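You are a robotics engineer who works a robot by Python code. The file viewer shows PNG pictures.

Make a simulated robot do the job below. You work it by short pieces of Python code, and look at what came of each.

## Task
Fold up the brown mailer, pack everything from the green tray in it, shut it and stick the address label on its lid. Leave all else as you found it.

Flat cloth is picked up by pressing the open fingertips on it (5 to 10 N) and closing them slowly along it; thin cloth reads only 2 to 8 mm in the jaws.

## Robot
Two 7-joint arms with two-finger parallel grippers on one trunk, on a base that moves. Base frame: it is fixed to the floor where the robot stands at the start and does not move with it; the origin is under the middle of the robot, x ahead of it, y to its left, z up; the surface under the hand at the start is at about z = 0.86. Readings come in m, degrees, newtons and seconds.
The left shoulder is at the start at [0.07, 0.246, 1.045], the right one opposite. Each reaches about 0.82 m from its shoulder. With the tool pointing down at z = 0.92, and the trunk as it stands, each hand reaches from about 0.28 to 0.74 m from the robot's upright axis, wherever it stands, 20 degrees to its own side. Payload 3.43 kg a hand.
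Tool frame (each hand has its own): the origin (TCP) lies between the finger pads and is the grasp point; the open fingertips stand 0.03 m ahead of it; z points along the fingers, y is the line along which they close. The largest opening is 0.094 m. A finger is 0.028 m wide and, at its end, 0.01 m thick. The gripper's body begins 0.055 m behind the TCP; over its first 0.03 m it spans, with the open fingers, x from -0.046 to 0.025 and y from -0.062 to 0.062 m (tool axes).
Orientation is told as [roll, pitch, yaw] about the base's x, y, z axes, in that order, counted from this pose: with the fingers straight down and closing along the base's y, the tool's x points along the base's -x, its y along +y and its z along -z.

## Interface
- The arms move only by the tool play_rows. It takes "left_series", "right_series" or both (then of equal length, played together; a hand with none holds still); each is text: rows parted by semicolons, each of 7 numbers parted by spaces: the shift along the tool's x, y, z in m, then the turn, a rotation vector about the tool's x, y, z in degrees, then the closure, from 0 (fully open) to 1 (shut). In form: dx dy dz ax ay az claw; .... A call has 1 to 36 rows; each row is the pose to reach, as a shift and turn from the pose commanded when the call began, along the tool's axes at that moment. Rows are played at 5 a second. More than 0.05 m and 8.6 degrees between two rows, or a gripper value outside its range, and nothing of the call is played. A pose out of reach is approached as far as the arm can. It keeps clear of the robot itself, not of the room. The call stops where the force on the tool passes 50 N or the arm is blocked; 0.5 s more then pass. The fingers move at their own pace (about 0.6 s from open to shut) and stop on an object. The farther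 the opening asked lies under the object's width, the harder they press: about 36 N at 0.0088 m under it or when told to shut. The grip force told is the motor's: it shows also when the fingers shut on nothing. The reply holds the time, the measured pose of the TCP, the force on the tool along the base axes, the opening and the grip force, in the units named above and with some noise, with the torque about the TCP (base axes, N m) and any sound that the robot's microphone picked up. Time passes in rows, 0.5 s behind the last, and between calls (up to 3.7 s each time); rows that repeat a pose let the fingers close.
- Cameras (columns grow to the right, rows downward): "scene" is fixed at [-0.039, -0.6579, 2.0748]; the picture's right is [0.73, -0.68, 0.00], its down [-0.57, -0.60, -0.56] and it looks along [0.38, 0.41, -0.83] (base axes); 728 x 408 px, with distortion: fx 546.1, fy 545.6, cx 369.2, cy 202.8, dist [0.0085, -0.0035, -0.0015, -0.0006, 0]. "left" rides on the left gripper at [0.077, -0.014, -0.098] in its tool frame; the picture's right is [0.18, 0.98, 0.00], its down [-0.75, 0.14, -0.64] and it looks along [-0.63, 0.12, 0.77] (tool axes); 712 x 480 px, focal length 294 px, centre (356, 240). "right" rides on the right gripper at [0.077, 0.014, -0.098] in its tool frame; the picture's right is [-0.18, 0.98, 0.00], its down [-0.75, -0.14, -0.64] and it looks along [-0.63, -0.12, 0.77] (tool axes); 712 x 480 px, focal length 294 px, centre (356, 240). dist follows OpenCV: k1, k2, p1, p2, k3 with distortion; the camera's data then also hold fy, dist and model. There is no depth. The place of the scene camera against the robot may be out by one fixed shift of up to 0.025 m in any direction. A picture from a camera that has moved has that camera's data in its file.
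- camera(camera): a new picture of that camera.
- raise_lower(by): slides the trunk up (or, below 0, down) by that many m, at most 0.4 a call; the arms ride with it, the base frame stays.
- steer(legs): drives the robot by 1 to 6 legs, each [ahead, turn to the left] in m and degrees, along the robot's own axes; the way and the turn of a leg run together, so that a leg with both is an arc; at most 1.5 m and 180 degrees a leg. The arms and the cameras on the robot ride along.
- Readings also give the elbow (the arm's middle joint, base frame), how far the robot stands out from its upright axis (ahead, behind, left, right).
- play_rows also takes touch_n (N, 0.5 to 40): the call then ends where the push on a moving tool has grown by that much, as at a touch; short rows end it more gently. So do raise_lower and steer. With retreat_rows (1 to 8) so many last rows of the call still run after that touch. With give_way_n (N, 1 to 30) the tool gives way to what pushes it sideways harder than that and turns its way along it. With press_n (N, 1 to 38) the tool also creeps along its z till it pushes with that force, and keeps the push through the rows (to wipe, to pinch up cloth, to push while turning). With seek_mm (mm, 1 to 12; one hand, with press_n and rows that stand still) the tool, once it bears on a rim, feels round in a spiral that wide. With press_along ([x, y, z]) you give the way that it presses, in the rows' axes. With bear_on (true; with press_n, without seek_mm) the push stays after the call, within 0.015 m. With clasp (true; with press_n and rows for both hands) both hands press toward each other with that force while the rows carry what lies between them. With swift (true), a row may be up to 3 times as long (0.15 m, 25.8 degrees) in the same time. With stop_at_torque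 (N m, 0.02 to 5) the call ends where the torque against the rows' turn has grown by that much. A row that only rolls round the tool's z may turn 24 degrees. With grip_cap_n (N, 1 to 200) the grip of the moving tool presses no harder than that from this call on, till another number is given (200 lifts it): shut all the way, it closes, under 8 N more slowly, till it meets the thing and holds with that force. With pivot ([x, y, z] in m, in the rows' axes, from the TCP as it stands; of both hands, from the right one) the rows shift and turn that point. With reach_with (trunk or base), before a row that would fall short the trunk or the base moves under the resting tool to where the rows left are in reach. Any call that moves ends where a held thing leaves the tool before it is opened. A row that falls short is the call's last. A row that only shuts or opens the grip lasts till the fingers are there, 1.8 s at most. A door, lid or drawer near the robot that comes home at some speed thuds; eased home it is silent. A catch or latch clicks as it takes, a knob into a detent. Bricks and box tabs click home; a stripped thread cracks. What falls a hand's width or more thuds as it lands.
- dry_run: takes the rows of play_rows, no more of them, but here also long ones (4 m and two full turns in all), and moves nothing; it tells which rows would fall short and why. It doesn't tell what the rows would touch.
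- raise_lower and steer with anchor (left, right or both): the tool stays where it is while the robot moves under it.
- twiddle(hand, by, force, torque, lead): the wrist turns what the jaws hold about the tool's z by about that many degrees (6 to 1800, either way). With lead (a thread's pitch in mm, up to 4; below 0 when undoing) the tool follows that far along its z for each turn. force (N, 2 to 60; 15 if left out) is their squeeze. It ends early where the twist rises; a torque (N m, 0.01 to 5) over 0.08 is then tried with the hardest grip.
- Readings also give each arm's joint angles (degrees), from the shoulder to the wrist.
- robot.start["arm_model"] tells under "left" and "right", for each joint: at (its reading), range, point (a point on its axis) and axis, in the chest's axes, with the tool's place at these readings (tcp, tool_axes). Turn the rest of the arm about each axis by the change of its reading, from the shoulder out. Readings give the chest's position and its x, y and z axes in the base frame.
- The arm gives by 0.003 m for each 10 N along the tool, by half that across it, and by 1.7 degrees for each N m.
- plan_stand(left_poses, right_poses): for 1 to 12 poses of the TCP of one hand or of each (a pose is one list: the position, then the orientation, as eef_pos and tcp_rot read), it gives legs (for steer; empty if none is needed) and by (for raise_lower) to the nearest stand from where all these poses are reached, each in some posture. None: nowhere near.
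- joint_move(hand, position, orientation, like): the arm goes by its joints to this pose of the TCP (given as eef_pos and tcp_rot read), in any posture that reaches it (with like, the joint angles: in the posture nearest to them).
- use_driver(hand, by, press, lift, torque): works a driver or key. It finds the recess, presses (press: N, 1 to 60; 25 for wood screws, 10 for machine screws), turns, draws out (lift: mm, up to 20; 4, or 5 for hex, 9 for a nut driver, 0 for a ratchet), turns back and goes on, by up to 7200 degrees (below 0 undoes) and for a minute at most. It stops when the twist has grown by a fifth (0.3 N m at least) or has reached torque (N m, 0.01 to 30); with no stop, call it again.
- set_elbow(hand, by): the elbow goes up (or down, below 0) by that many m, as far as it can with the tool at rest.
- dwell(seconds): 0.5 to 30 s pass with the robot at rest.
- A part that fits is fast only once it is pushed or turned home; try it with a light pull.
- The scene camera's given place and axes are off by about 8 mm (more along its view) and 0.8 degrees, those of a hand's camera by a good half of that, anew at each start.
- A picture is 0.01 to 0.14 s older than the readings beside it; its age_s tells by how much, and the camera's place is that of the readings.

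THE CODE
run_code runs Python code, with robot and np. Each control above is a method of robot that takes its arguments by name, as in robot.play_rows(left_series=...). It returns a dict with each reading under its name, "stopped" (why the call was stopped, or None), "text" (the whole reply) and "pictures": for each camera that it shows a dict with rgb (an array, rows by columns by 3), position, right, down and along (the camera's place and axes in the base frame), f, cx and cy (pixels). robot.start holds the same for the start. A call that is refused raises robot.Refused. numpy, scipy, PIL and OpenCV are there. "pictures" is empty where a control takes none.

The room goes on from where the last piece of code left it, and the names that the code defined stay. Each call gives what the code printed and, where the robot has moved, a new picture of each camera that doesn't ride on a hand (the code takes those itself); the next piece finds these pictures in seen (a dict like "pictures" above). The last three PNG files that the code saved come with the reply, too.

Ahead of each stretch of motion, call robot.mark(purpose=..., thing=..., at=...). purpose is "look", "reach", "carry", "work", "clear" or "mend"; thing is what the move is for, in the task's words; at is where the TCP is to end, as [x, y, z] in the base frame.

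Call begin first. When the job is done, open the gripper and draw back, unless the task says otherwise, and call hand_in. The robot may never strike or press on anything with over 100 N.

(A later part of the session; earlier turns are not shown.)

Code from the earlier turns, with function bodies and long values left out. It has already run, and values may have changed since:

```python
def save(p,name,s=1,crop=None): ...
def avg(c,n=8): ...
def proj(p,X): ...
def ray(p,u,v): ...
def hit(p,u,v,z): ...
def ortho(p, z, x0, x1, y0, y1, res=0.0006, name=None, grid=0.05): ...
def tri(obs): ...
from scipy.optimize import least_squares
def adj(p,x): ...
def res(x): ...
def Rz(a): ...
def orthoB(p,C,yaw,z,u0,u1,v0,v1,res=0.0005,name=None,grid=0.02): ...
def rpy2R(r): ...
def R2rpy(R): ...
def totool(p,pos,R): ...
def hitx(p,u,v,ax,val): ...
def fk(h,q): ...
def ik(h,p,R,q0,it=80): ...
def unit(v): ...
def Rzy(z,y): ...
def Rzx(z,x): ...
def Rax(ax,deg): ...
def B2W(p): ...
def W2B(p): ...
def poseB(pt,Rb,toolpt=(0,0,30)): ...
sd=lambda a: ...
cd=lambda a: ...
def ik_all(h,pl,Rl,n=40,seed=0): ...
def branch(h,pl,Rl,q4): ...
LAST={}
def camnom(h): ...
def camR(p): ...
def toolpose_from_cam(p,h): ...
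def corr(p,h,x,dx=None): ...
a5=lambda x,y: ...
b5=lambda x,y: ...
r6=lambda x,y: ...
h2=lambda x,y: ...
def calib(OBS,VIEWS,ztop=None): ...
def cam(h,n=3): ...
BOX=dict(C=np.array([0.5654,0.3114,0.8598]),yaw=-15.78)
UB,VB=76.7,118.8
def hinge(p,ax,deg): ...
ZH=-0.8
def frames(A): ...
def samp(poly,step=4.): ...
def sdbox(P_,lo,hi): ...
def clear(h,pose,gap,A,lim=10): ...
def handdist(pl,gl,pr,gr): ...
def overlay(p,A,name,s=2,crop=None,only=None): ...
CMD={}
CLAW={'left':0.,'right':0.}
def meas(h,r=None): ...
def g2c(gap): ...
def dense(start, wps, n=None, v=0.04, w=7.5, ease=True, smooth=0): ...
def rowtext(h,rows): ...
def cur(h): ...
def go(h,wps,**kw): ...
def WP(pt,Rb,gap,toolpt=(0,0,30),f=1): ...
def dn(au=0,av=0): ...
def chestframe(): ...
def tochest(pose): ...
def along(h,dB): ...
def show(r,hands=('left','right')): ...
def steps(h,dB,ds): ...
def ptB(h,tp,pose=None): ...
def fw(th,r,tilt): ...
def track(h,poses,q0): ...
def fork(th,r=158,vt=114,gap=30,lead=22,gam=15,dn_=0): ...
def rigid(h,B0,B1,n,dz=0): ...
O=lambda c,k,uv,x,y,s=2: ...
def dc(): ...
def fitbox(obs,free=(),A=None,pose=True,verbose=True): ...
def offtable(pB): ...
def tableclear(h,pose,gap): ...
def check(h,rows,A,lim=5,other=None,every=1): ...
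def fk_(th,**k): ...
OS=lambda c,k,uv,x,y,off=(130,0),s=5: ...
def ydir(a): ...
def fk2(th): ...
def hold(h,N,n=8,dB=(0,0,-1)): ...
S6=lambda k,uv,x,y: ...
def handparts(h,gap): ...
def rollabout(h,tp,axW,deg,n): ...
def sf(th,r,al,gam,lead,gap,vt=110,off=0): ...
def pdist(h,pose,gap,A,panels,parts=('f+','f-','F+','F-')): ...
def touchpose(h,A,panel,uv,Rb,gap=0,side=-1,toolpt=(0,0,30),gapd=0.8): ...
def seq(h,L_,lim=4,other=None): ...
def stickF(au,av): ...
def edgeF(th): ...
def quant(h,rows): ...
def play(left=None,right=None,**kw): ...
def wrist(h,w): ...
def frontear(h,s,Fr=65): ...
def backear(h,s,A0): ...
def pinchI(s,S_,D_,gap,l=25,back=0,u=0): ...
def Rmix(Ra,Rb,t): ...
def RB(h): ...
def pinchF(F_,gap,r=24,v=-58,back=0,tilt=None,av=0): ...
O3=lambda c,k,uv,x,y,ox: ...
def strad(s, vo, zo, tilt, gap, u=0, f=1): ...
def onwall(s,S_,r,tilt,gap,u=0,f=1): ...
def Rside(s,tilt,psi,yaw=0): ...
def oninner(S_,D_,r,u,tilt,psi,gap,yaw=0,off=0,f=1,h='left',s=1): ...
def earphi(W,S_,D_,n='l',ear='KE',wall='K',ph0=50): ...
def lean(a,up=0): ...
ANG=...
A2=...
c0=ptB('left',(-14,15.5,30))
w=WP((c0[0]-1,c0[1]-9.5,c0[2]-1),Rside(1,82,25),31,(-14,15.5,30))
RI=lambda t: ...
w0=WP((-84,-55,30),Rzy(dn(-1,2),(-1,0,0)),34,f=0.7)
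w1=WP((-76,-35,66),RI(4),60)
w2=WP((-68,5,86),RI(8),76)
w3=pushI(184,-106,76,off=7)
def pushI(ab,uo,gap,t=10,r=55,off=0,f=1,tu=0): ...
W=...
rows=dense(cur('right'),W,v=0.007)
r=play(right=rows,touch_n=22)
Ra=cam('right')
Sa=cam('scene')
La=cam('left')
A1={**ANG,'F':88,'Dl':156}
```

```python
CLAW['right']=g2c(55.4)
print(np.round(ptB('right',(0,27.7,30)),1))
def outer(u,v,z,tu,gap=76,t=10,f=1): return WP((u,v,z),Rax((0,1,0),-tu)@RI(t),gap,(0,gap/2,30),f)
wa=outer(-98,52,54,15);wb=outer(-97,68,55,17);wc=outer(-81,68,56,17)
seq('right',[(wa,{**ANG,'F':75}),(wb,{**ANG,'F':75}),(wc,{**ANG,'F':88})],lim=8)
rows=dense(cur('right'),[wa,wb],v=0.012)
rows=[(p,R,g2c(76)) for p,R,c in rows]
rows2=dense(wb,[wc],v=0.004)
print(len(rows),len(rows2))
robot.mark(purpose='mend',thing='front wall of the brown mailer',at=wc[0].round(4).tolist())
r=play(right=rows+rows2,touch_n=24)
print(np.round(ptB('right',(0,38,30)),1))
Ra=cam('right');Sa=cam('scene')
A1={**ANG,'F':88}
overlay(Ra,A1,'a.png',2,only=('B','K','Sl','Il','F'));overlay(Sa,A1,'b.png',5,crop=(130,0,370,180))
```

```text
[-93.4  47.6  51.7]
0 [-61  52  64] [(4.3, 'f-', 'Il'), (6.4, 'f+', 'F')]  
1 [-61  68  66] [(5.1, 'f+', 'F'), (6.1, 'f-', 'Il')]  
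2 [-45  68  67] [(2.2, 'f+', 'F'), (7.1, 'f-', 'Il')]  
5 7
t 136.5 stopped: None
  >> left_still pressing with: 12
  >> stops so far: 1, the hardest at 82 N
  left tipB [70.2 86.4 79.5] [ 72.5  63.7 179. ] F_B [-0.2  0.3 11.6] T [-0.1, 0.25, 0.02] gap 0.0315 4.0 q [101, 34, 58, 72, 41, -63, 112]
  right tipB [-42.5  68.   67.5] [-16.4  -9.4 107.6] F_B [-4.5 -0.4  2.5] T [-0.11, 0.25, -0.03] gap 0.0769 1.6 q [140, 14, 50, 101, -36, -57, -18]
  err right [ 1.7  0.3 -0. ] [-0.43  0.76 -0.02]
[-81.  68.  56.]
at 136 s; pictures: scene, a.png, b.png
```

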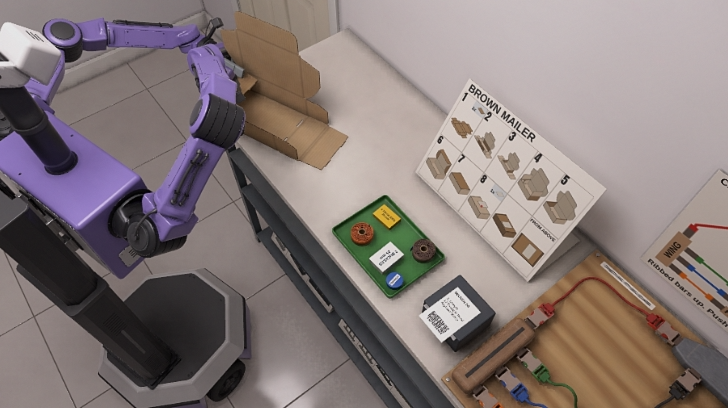

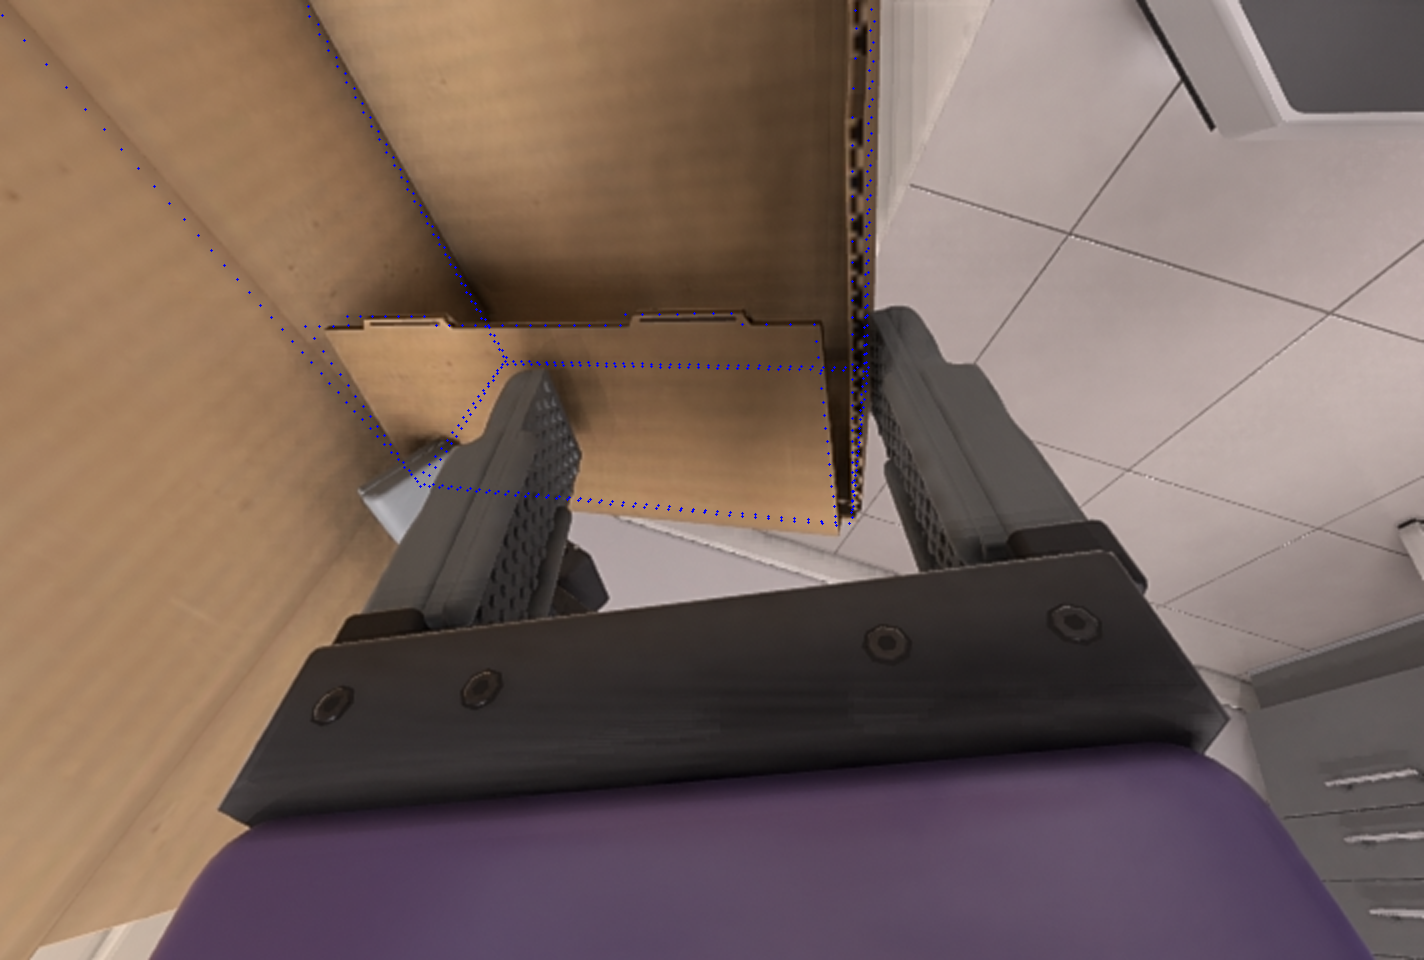

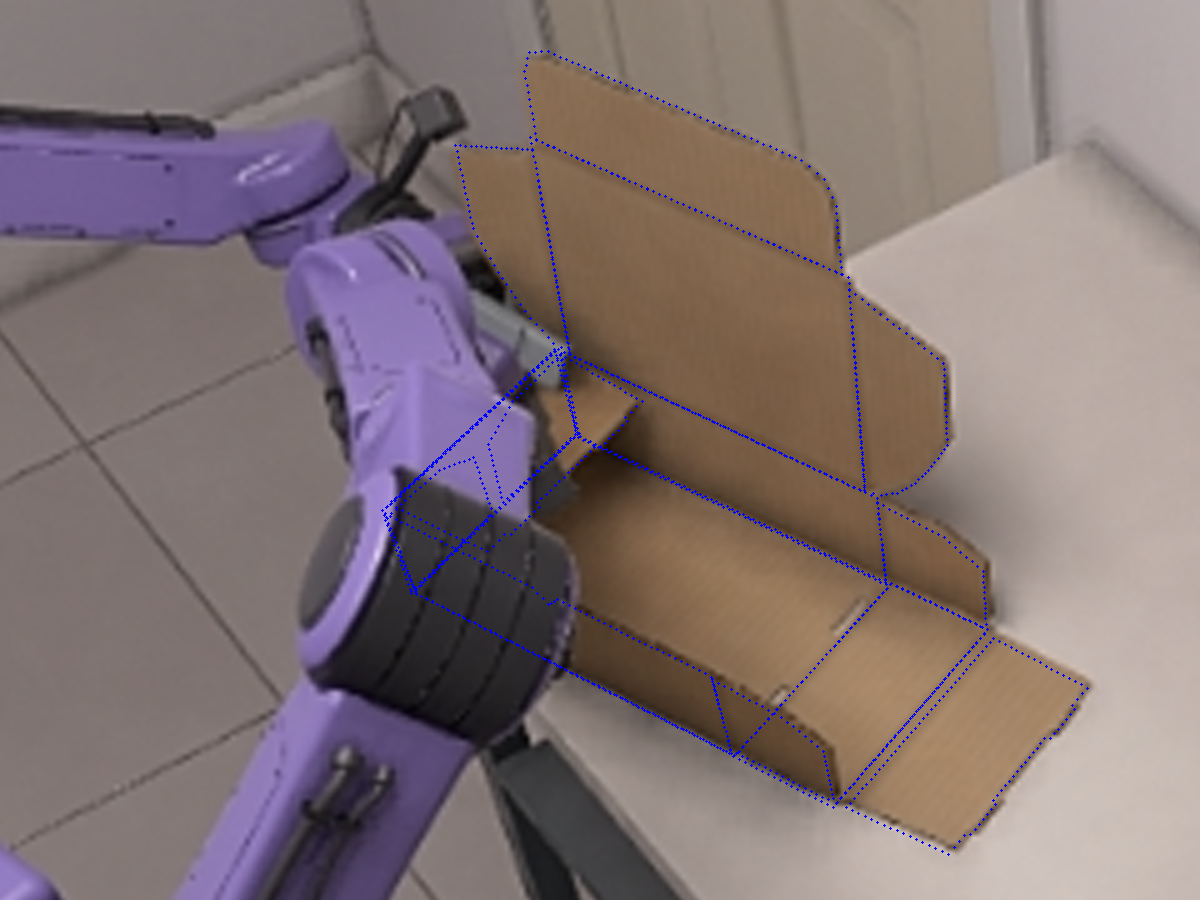

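```python
W=[pushI(190,-82,76,r=34,tu=13),pushI(201,-82,76,r=38,tu=9),pushI(215,-82.5,76,r=44,tu=4),pushI(231,-84,76,r=50,tu=0),pushI(247,-84,76,r=55)]
W=[outer(*(ptB('right',(0,38,30),w)*np.array([0,1,1])+np.array([uo,0,0])),tu) for w,uo,tu in zip(W,(-81.5,-81.5,-81.5,-84,-84),(13,9,4,0,0))]
seq('right',[(w,{**ANG,'Sl':90,'Dl':ab-90,'F':88}) for w,ab in zip(W,(190,201,215,231,247))],lim=6)
rows=dense(cur('right'),W,v=0.006,w=3);print(len(rows))
robot.mark(purpose='work',thing='left inner wall of the brown mailer',at=rows[-1][0].round(4).tolist())
r=play(right=rows,touch_n=22)
Ra=cam('right');Sa=cam('scene');La=cam('left')
A1={**ANG,'F':88,'Dl':157}
overlay(Ra,A1,'a.png',2,only=('B','K','Sl','Il','F'));overlay(Sa,A1,'b.png',5,crop=(130,0,370,180));overlay(La,A1,'c.png',2,only=('B','K','Sl','Il','Ml','F'))
```

```text
0 [-44  66  56] [(1.1, 'f-', 'Il'), (3.0, 'f+', 'F')]  
1 [-44  64  51] [(1.3, 'f-', 'Il'), (3.1, 'f+', 'F')]  
2 [-44  63  42] [(0.8, 'f-', 'Il'), (2.4, 'F+', 'F'), (3.4, 'f+', 'F')]  
3 [-46  67  30] [(1.9, 'f-', 'Il'), (2.9, 'F+', 'F'), (5.2, 'f+', 'F')]  
4 [-46  76  17] [(1.3, 'f-', 'Il'), (2.9, 'F+', 'F'), (5.6, 'f+', 'F')]  
12
t 139.5 stopped: None
  >> left_still pressing with: 12
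  >> stops so far: 1, the hardest at 82 N
  left tipB [71.9 85.7 77.1] [ 71.9  63.9 178.8] F_B [ 1.6  0.4 10.6] T [0.0, 0.18, 0.13] gap 0.0315 2.7 q [101, 34, 57, 72, 41, -62, 111]
  right tipB [-44.6  74.3  18.9] [  0.2  -9.8 104.4] F_B [-4.6 -4.9  4. ] T [-0.03, -0.1, -0.18] gap 0.0769 2.9 q [126, 11, 52, 87, -22, -72, -22]
  err right [ 1.7 -2.1  0.4] [-0.24  0.08 -0.3 ]
at 139 s; pictures: scene, a.png, b.png, c.png
```

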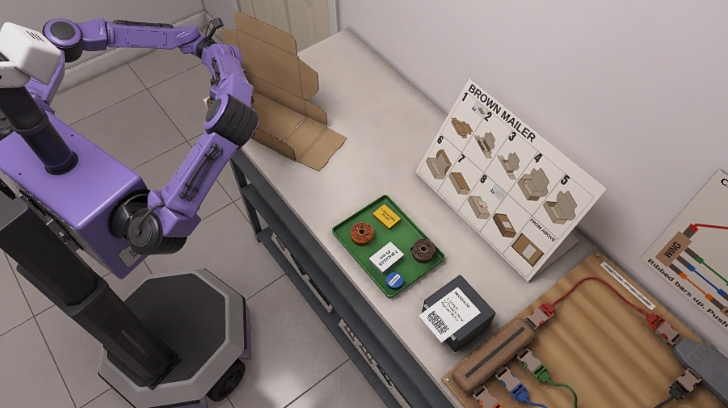

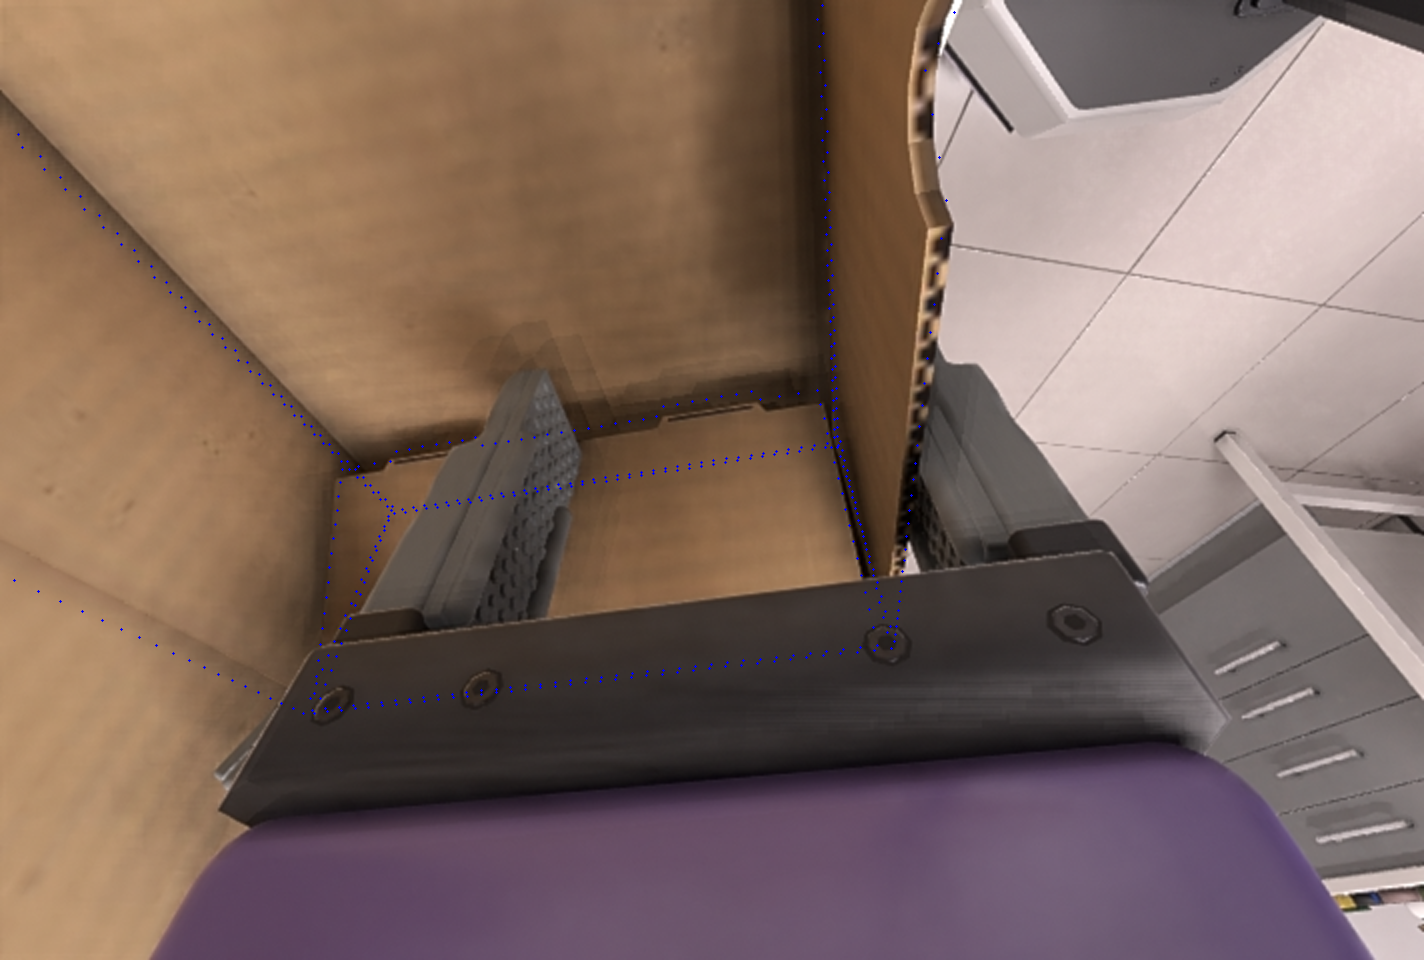

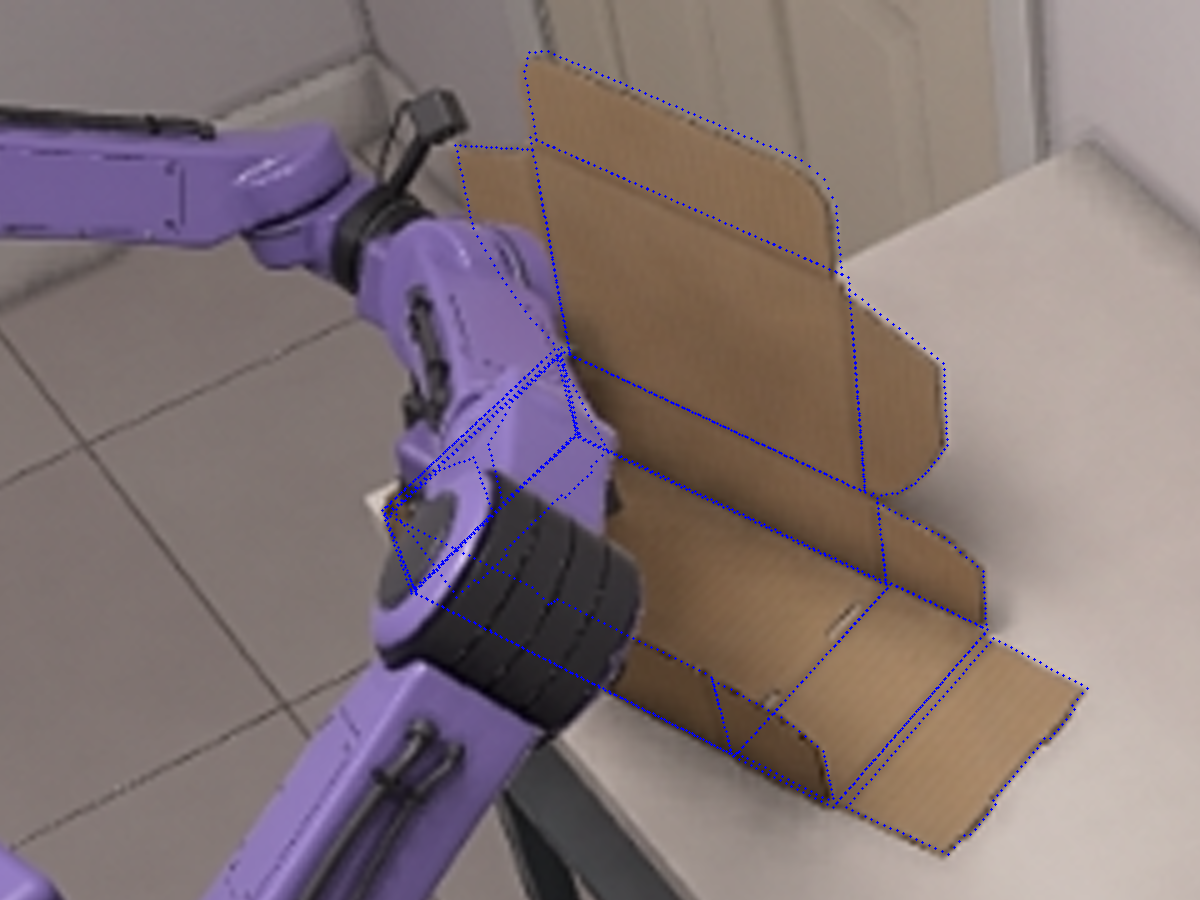

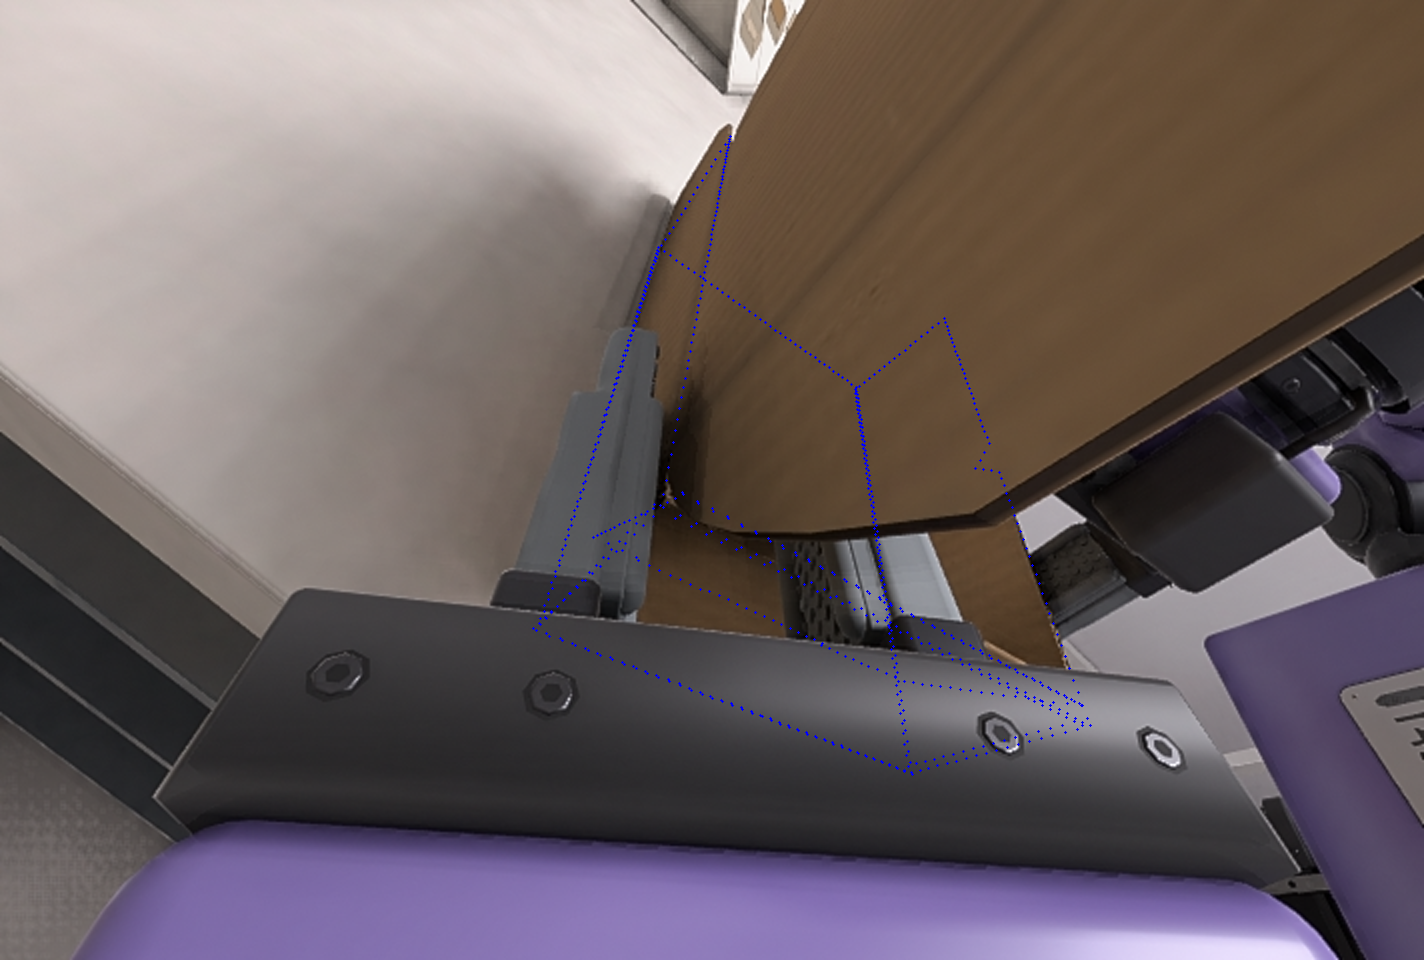

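```python
robot.mark(purpose='work',thing='left inner wall tabs of the brown mailer',at=CMD['left'][0].round(4).tolist())
r=hold('left',22,n=3)
o0=ptB('right',(0,38,30));print(o0)
W=[outer(-84,87,14,0,t=13),outer(-84,96,13,0,t=16),outer(-84,102,13,0,t=18)]
print([np.round(ptB('right',(-14,-38,30),w),1) for w in W]);seq('right',[(w,{**ANG,'Sl':90,'Dl':180,'F':88}) for w in W],lim=10)
rows=dense(cur('right'),W,v=0.003,w=3);print(len(rows))
robot.mark(purpose='work',thing='left inner wall tabs of the brown mailer',at=rows[-1][0].round(4).tolist())
r=play(right=rows,touch_n=14)
print(np.round(ptB('right',(-14,-38,30),meas('right')),1),np.round(ptB('left',(-14,15.5,30),meas('left')),1))
Ra=cam('right');Sa=cam('scene');La=cam('left')
A1={**ANG,'F':88,'Dl':180,'Sl':90}
overlay(Ra,A1,'a.png',2,only=('B','K','Sl','Il','F'));overlay(Sa,A1,'b.png',5,crop=(130,0,370,180));save(Ra,'c.png',4,crop=(150,150,480,320))
```

```text
t 140.3 stopped: None
  >> left_mean force: [3.59, 1.0, 17.35]
  >> left_still pressing with: 22
  >> right_mean force: [-2.31, -5.08, 3.57]
  >> stops so far: 1, the hardest at 82 N
  left tipB [72.  85.7 77. ] [ 72.4  63.9 179.4] F_B [ 4.6 -0.4 21.3] T [-0.02, 0.31, 0.02] gap 0.0316 3.7 q [101, 34, 58, 72, 41, -62, 111]
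  right tipB [-44.8  74.5  18.5] [  0.3  -9.7 104.6] F_B [-3.1 -3.3  3.8] T [-0.06, -0.09, -0.17] gap 0.0769 2.5 q [126, 10, 52, 86, -22, -72, -22]
[-84.      76.4166  16.7496]
[array([ -8. , 100.6,  17.1]), array([ -8. , 109.5,  16.9]), array([ -8. , 115.3,  17.3])]
0 [-46  87  14] [(2.9, 'F+', 'F'), (5.7, 'f+', 'F')]  
1 [-46  96  13] [(2.9, 'F+', 'F'), (2.9, 'f-', 'Il'), (5.7, 'f+', 'F'), (6.6, 'f-', 'FEl')]  
2 [-46 102  13] [(-2.0, 'f-', 'Il'), (0.7, 'f-', 'FEl'), (2.9, 'F+', 'F'), (3.4, 'f-', 'KEl')]  
10
t 142.8 stopped: None
  >> left_still pressing with: 22
  >> stops so far: 1, the hardest at 82 N
  left tipB [73.3 83.9 76. ] [ 72.3  63.9 179.1] F_B [ 7.6 -0.3 21.1] T [0.0, 0.28, 0.09] gap 0.0319 4.8 q [101, 34, 58, 71, 41, -63, 111]
  right tipB [-45.4  99.2  14.3] [  0.  -17.4 104.1] F_B [-9.7 -5.   4.2] T [-0.1, -0.13, -0.32] gap 0.0775 4.6 q [124, 12, 54, 88, -23, -64, -25]
  err right [-0.1 -2.3  0.6] [-0.55 -0.16 -0.66]
[ -7.9 112.4  17.7] [53.4 84.8 69.9]
at 143 s; pictures: scene, a.png, b.png, c.png
```

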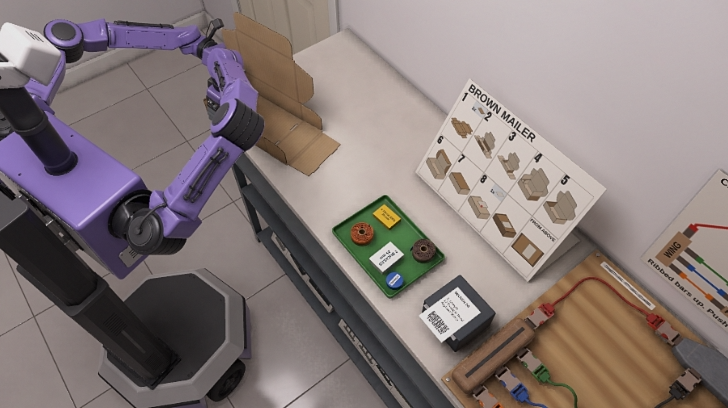

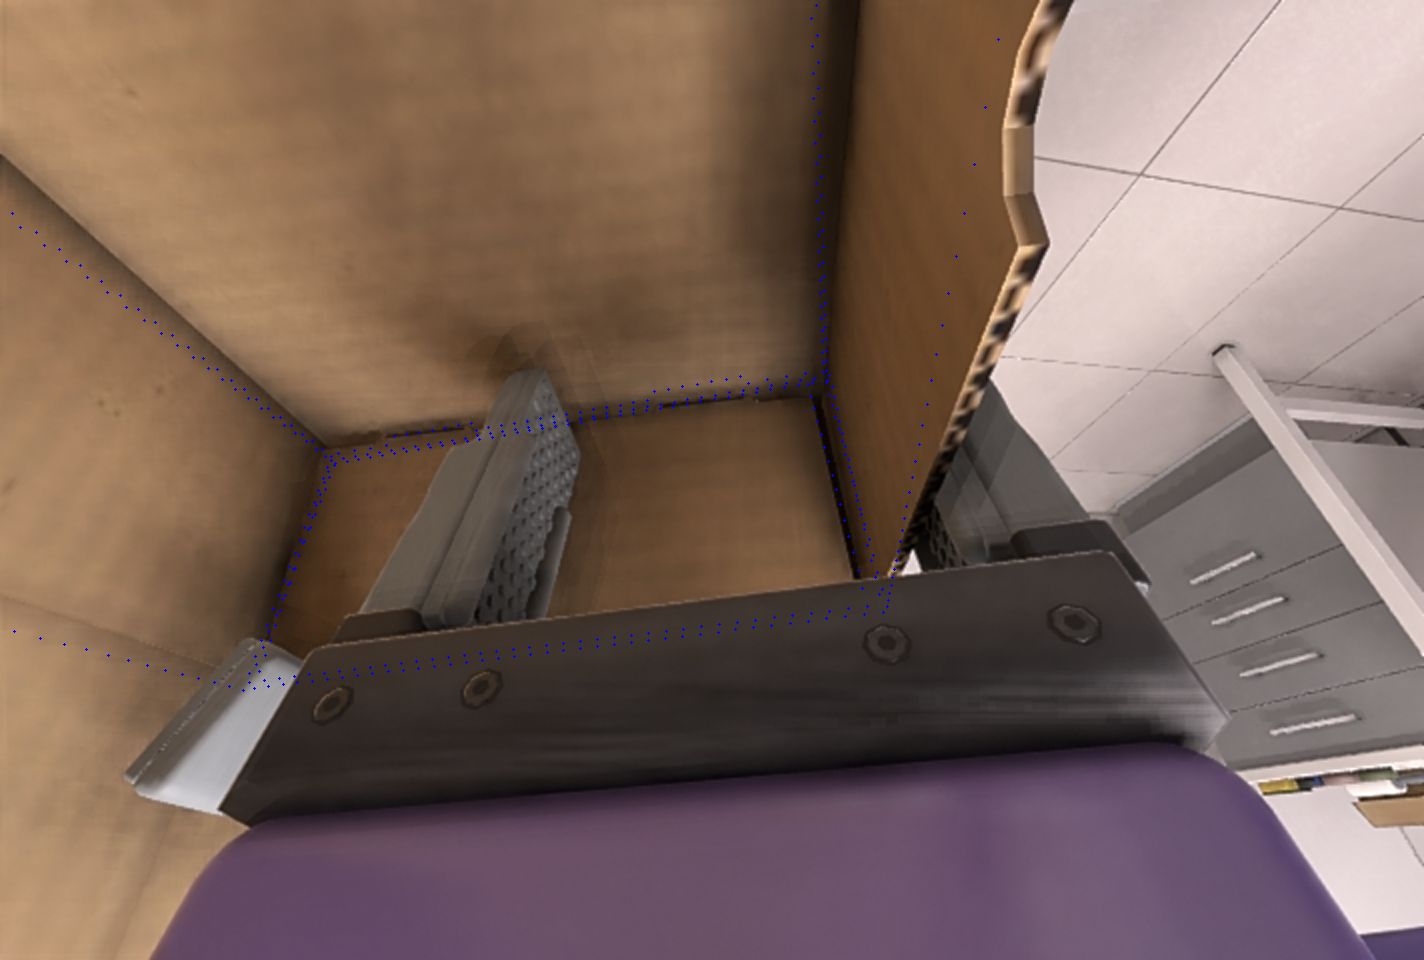

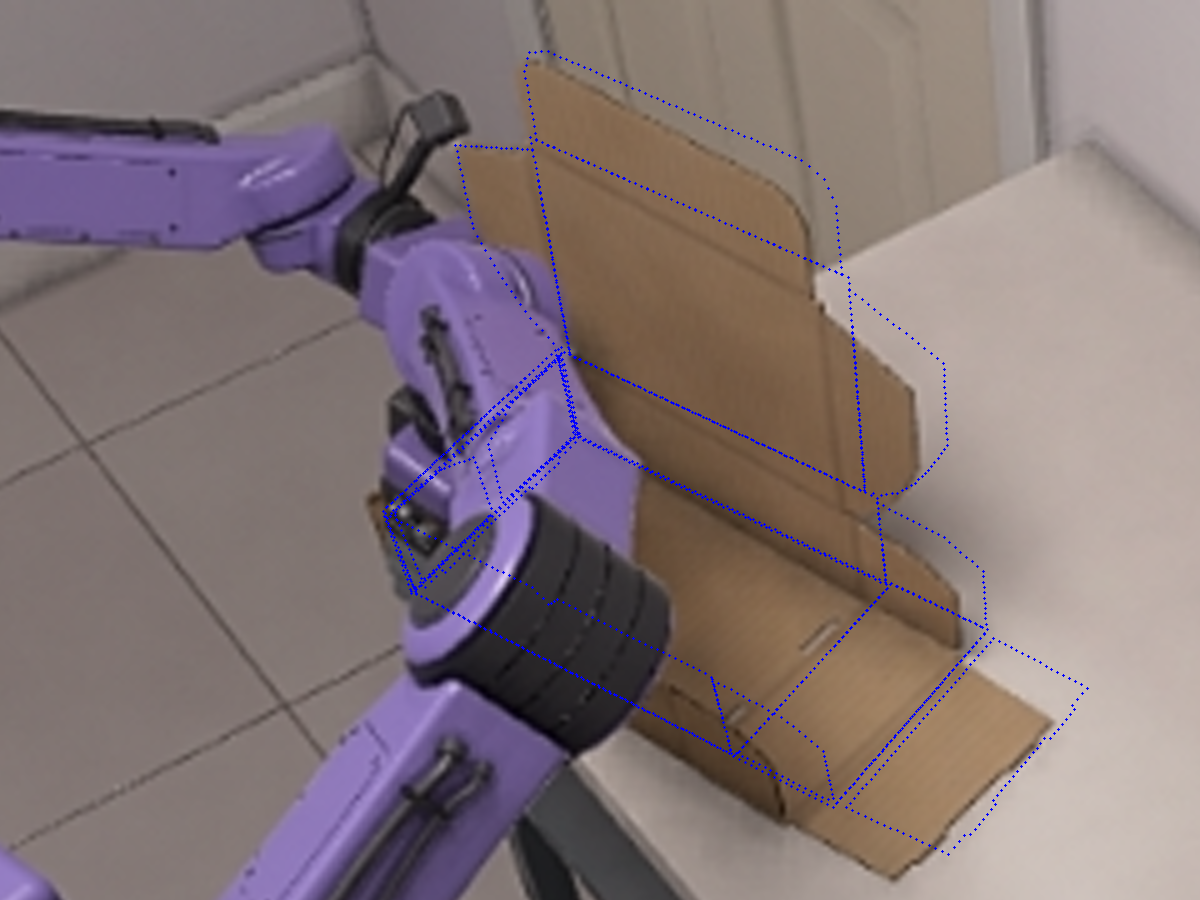

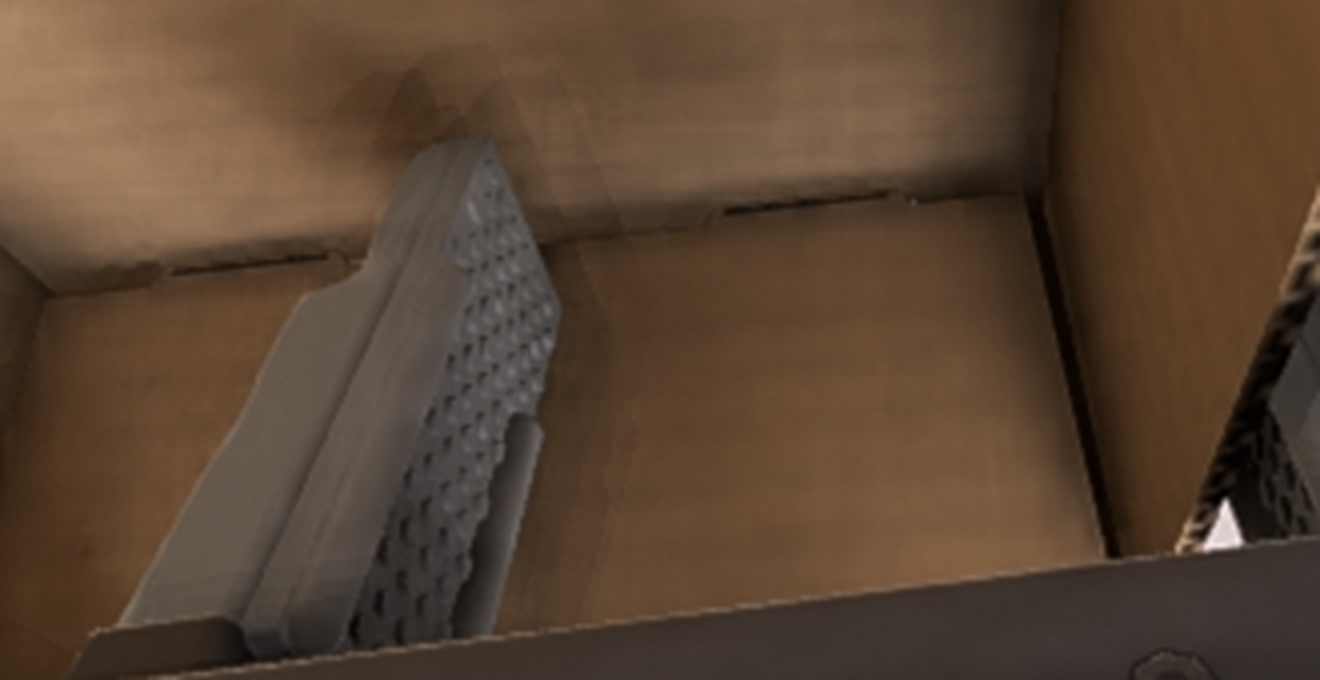

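```python
def frames(A):
    T={'B':np.eye(4)}
    T['F']=hinge((-UB,0,ZH),(0,1,0),A['F']);T['K']=hinge((UB,0,ZH),(0,-1,0),A['K'])
    T['L']=T['K']@hinge((146.5,0,ZH),(0,-1,0),A['L']);T['T']=T['L']@hinge((297,0,ZH),(0,-1,0),A['T'])
    for n,s in (('l',1),('r',-1)):
        T['FE'+n]=T['F']@hinge((0,116*s,ZH),(s,0,0),A['FE'+n]);T['KE'+n]=T['K']@hinge((0,116*s,ZH),(s,0,0),A['KE'+n])
        T['W'+n]=T['L']@hinge((0,107.5*s,ZH),(s,0,0),A['W'+n]);e=A.get('E'+n,0)
        T['S'+n]=hinge((0,VB*s,ZH),(s,0,0),A['S'+n]);T['M'+n]=T['S'+n]@hinge((0,187.8*s,ZH),(s,0,0),A['D'+n]/2-e)
        T['I'+n]=T['M'+n]@hinge((0,194.3*s,ZH),(s,0,0),A['D'+n]/2+e)
    return T
def fit2(obs,free=(),A=None,pose=True,verbose=True,sig=0.8):
    # obs: (cam,panel,uv,px) or (cam,panel,(uva,uvb),px) for a pixel on a line
    A=dict(A or ANG);cams=list({id(o[0]):o[0] for o in obs}.values());ids=[id(q) for q in cams]
    def res(x):
        C=BOX['C']+np.r_[x[:2],0]/1000;yaw=BOX['yaw']+x[2];B=dict(A);B.update(zip(free,x[3:3+len(free)]));T=frames(B)
        dv=x[3+len(free):].reshape(-1,3);out=[]
        for c,k,uv,px in obs:
            W_=lambda q:C+Rz(yaw)@(T[k]@np.r_[q[0],q[1],q[2] if len(q)>2 else 0,1])[:3]/1000+dv[ids.index(id(c))]/1000
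            if isinstance(uv[0],tuple):
                a,b=W_(uv[0]),W_(uv[1]);nn=unit(np.cross(a-c['position'],b-c['position']))
                out.append(np.array([nn@ray(c,*px)/(ray(c,*px)@c['along'])*c['f'],0])/0.7)
            else: out.append((proj(c,W_(uv))-np.array(px))/0.7)
        out.append(dv.ravel()/sig);out.append(x[:3]/(np.array([100,100,30.]) if pose else np.array([0.5,0.5,0.15])))
        out.append((x[3:3+len(free)]-np.array([A.get(k,0) for k in free]))/100)
        return np.concatenate(out)
    s=least_squares(res,np.r_[0,0,0,[A.get(k,0) for k in free],np.zeros(3*len(cams))],loss='soft_l1');x=s.x
    rr=np.round(np.linalg.norm(res(x)[:2*len(obs)].reshape(-1,2),axis=1)*0.7,1)
    if pose: BOX['C']=BOX['C']+np.r_[x[:2],0]/1000;BOX['yaw']=float(BOX['yaw']+x[2])
    A.update(zip(free,np.round(x[3:3+len(free)],1).tolist()))
    if verbose: print('d',np.round(x[:3],1),'box',BOX,{k:A[k] for k in free},'res',rr)
    return A
LK=((UB-0.8,-100),(UB-0.8,100));LF=((-UB+0.8,-100),(-UB+0.8,100))
obs=[O(Ra,'B',LK,2,157),O(Ra,'B',LK,327,445),O(Ra,'B',LF,857,2),O(Ra,'B',LF,835,300),
 O(Ra,'Il',(-70.6,261.4,-1.6),811,396),O(Ra,'Il',(70.6,261.4,-1.6),323.5,448),O(Ra,'F',(-145.3,9,-0.8),1032,240),O(Ra,'F',((-145.3,20,-0.8),(-145.3,100,-0.8)),893,572),
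 O(Ra,'Il',((-70.6,261.4,-1.6),(-74,194.3,-1.6)),856,577),O(Ra,'K',((146.5,-100),(146.5,100)),2,600),O(Ra,'K',((146.5,-100),(146.5,100)),200,662),
 OS(Sa,'Ir',(70.6,-261.4),1052,722),OS(Sa,'Ir',(-70.6,-261.4),895,878),OS(Sa,'Wr',(267.6,-167.3),914,392),OS(Sa,'Wl',(267.6,167.3),463,150),OS(Sa,'B',(41,-112),819,638)]
A2=fit2(obs,free=('Sl','Dl','El','F','K','L'),A={**ANG,'Dl':172,'Sl':90,'El':10})
T=frames(A2);print('inner bottom',np.round(T['Il']@np.array([0,261.4,-0.8,1]),1),'tab',np.round(T['Il']@np.array([0,264.2,-0.8,1]),1),'2nd crease',np.round(T['Il']@np.array([0,194.3,-0.8,1]),1))
print(np.round(ptB('right',(-14,-38.7,30),meas('right')),1),np.round(ptB('right',(0,38.7,30),meas('right')),1),np.round(ptB('left',(-14,15.5,30),meas('left')),1),np.round(RB('right'),2))
overlay(Ra,A2,'a.png',2,only=('B','K','Sl','Il','F'));overlay(La,A2,'b.png',2,only=('B','K','Sl','Il','Ml','F'));save(La,'c.png',5,crop=(270,200,560,350))
```

```text
d [-11.9   7.6  -4.9] box {'C': array([0.4785, 0.3602, 0.8612]), 'yaw': 9.796559950001356} {'Sl': 97.3, 'Dl': 168.6, 'El': 63.4, 'F': 89.8, 'K': 89.5, 'L': -4.1} res [0.3 0.4 2.4 1.  0.7 0.7 0.2 0.4 0.  0.2 0.3 0.3 0.9 0.4 1.9 0.4]
inner bottom [  0.  102.2   6.4   1. ] tab [  0.  102.    3.6   1. ] 2nd crease [  0.  107.   73.4   1. ]
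[ -6.4 102.   17.7] [-82.6  82.8  13.5] [56.4 79.6 69.9] [[ 0.08 -1.   -0.03]
 [-0.95 -0.09  0.31]
 [-0.31 -0.   -0.95]]
at 143 s; pictures: a.png, b.png, c.png
```

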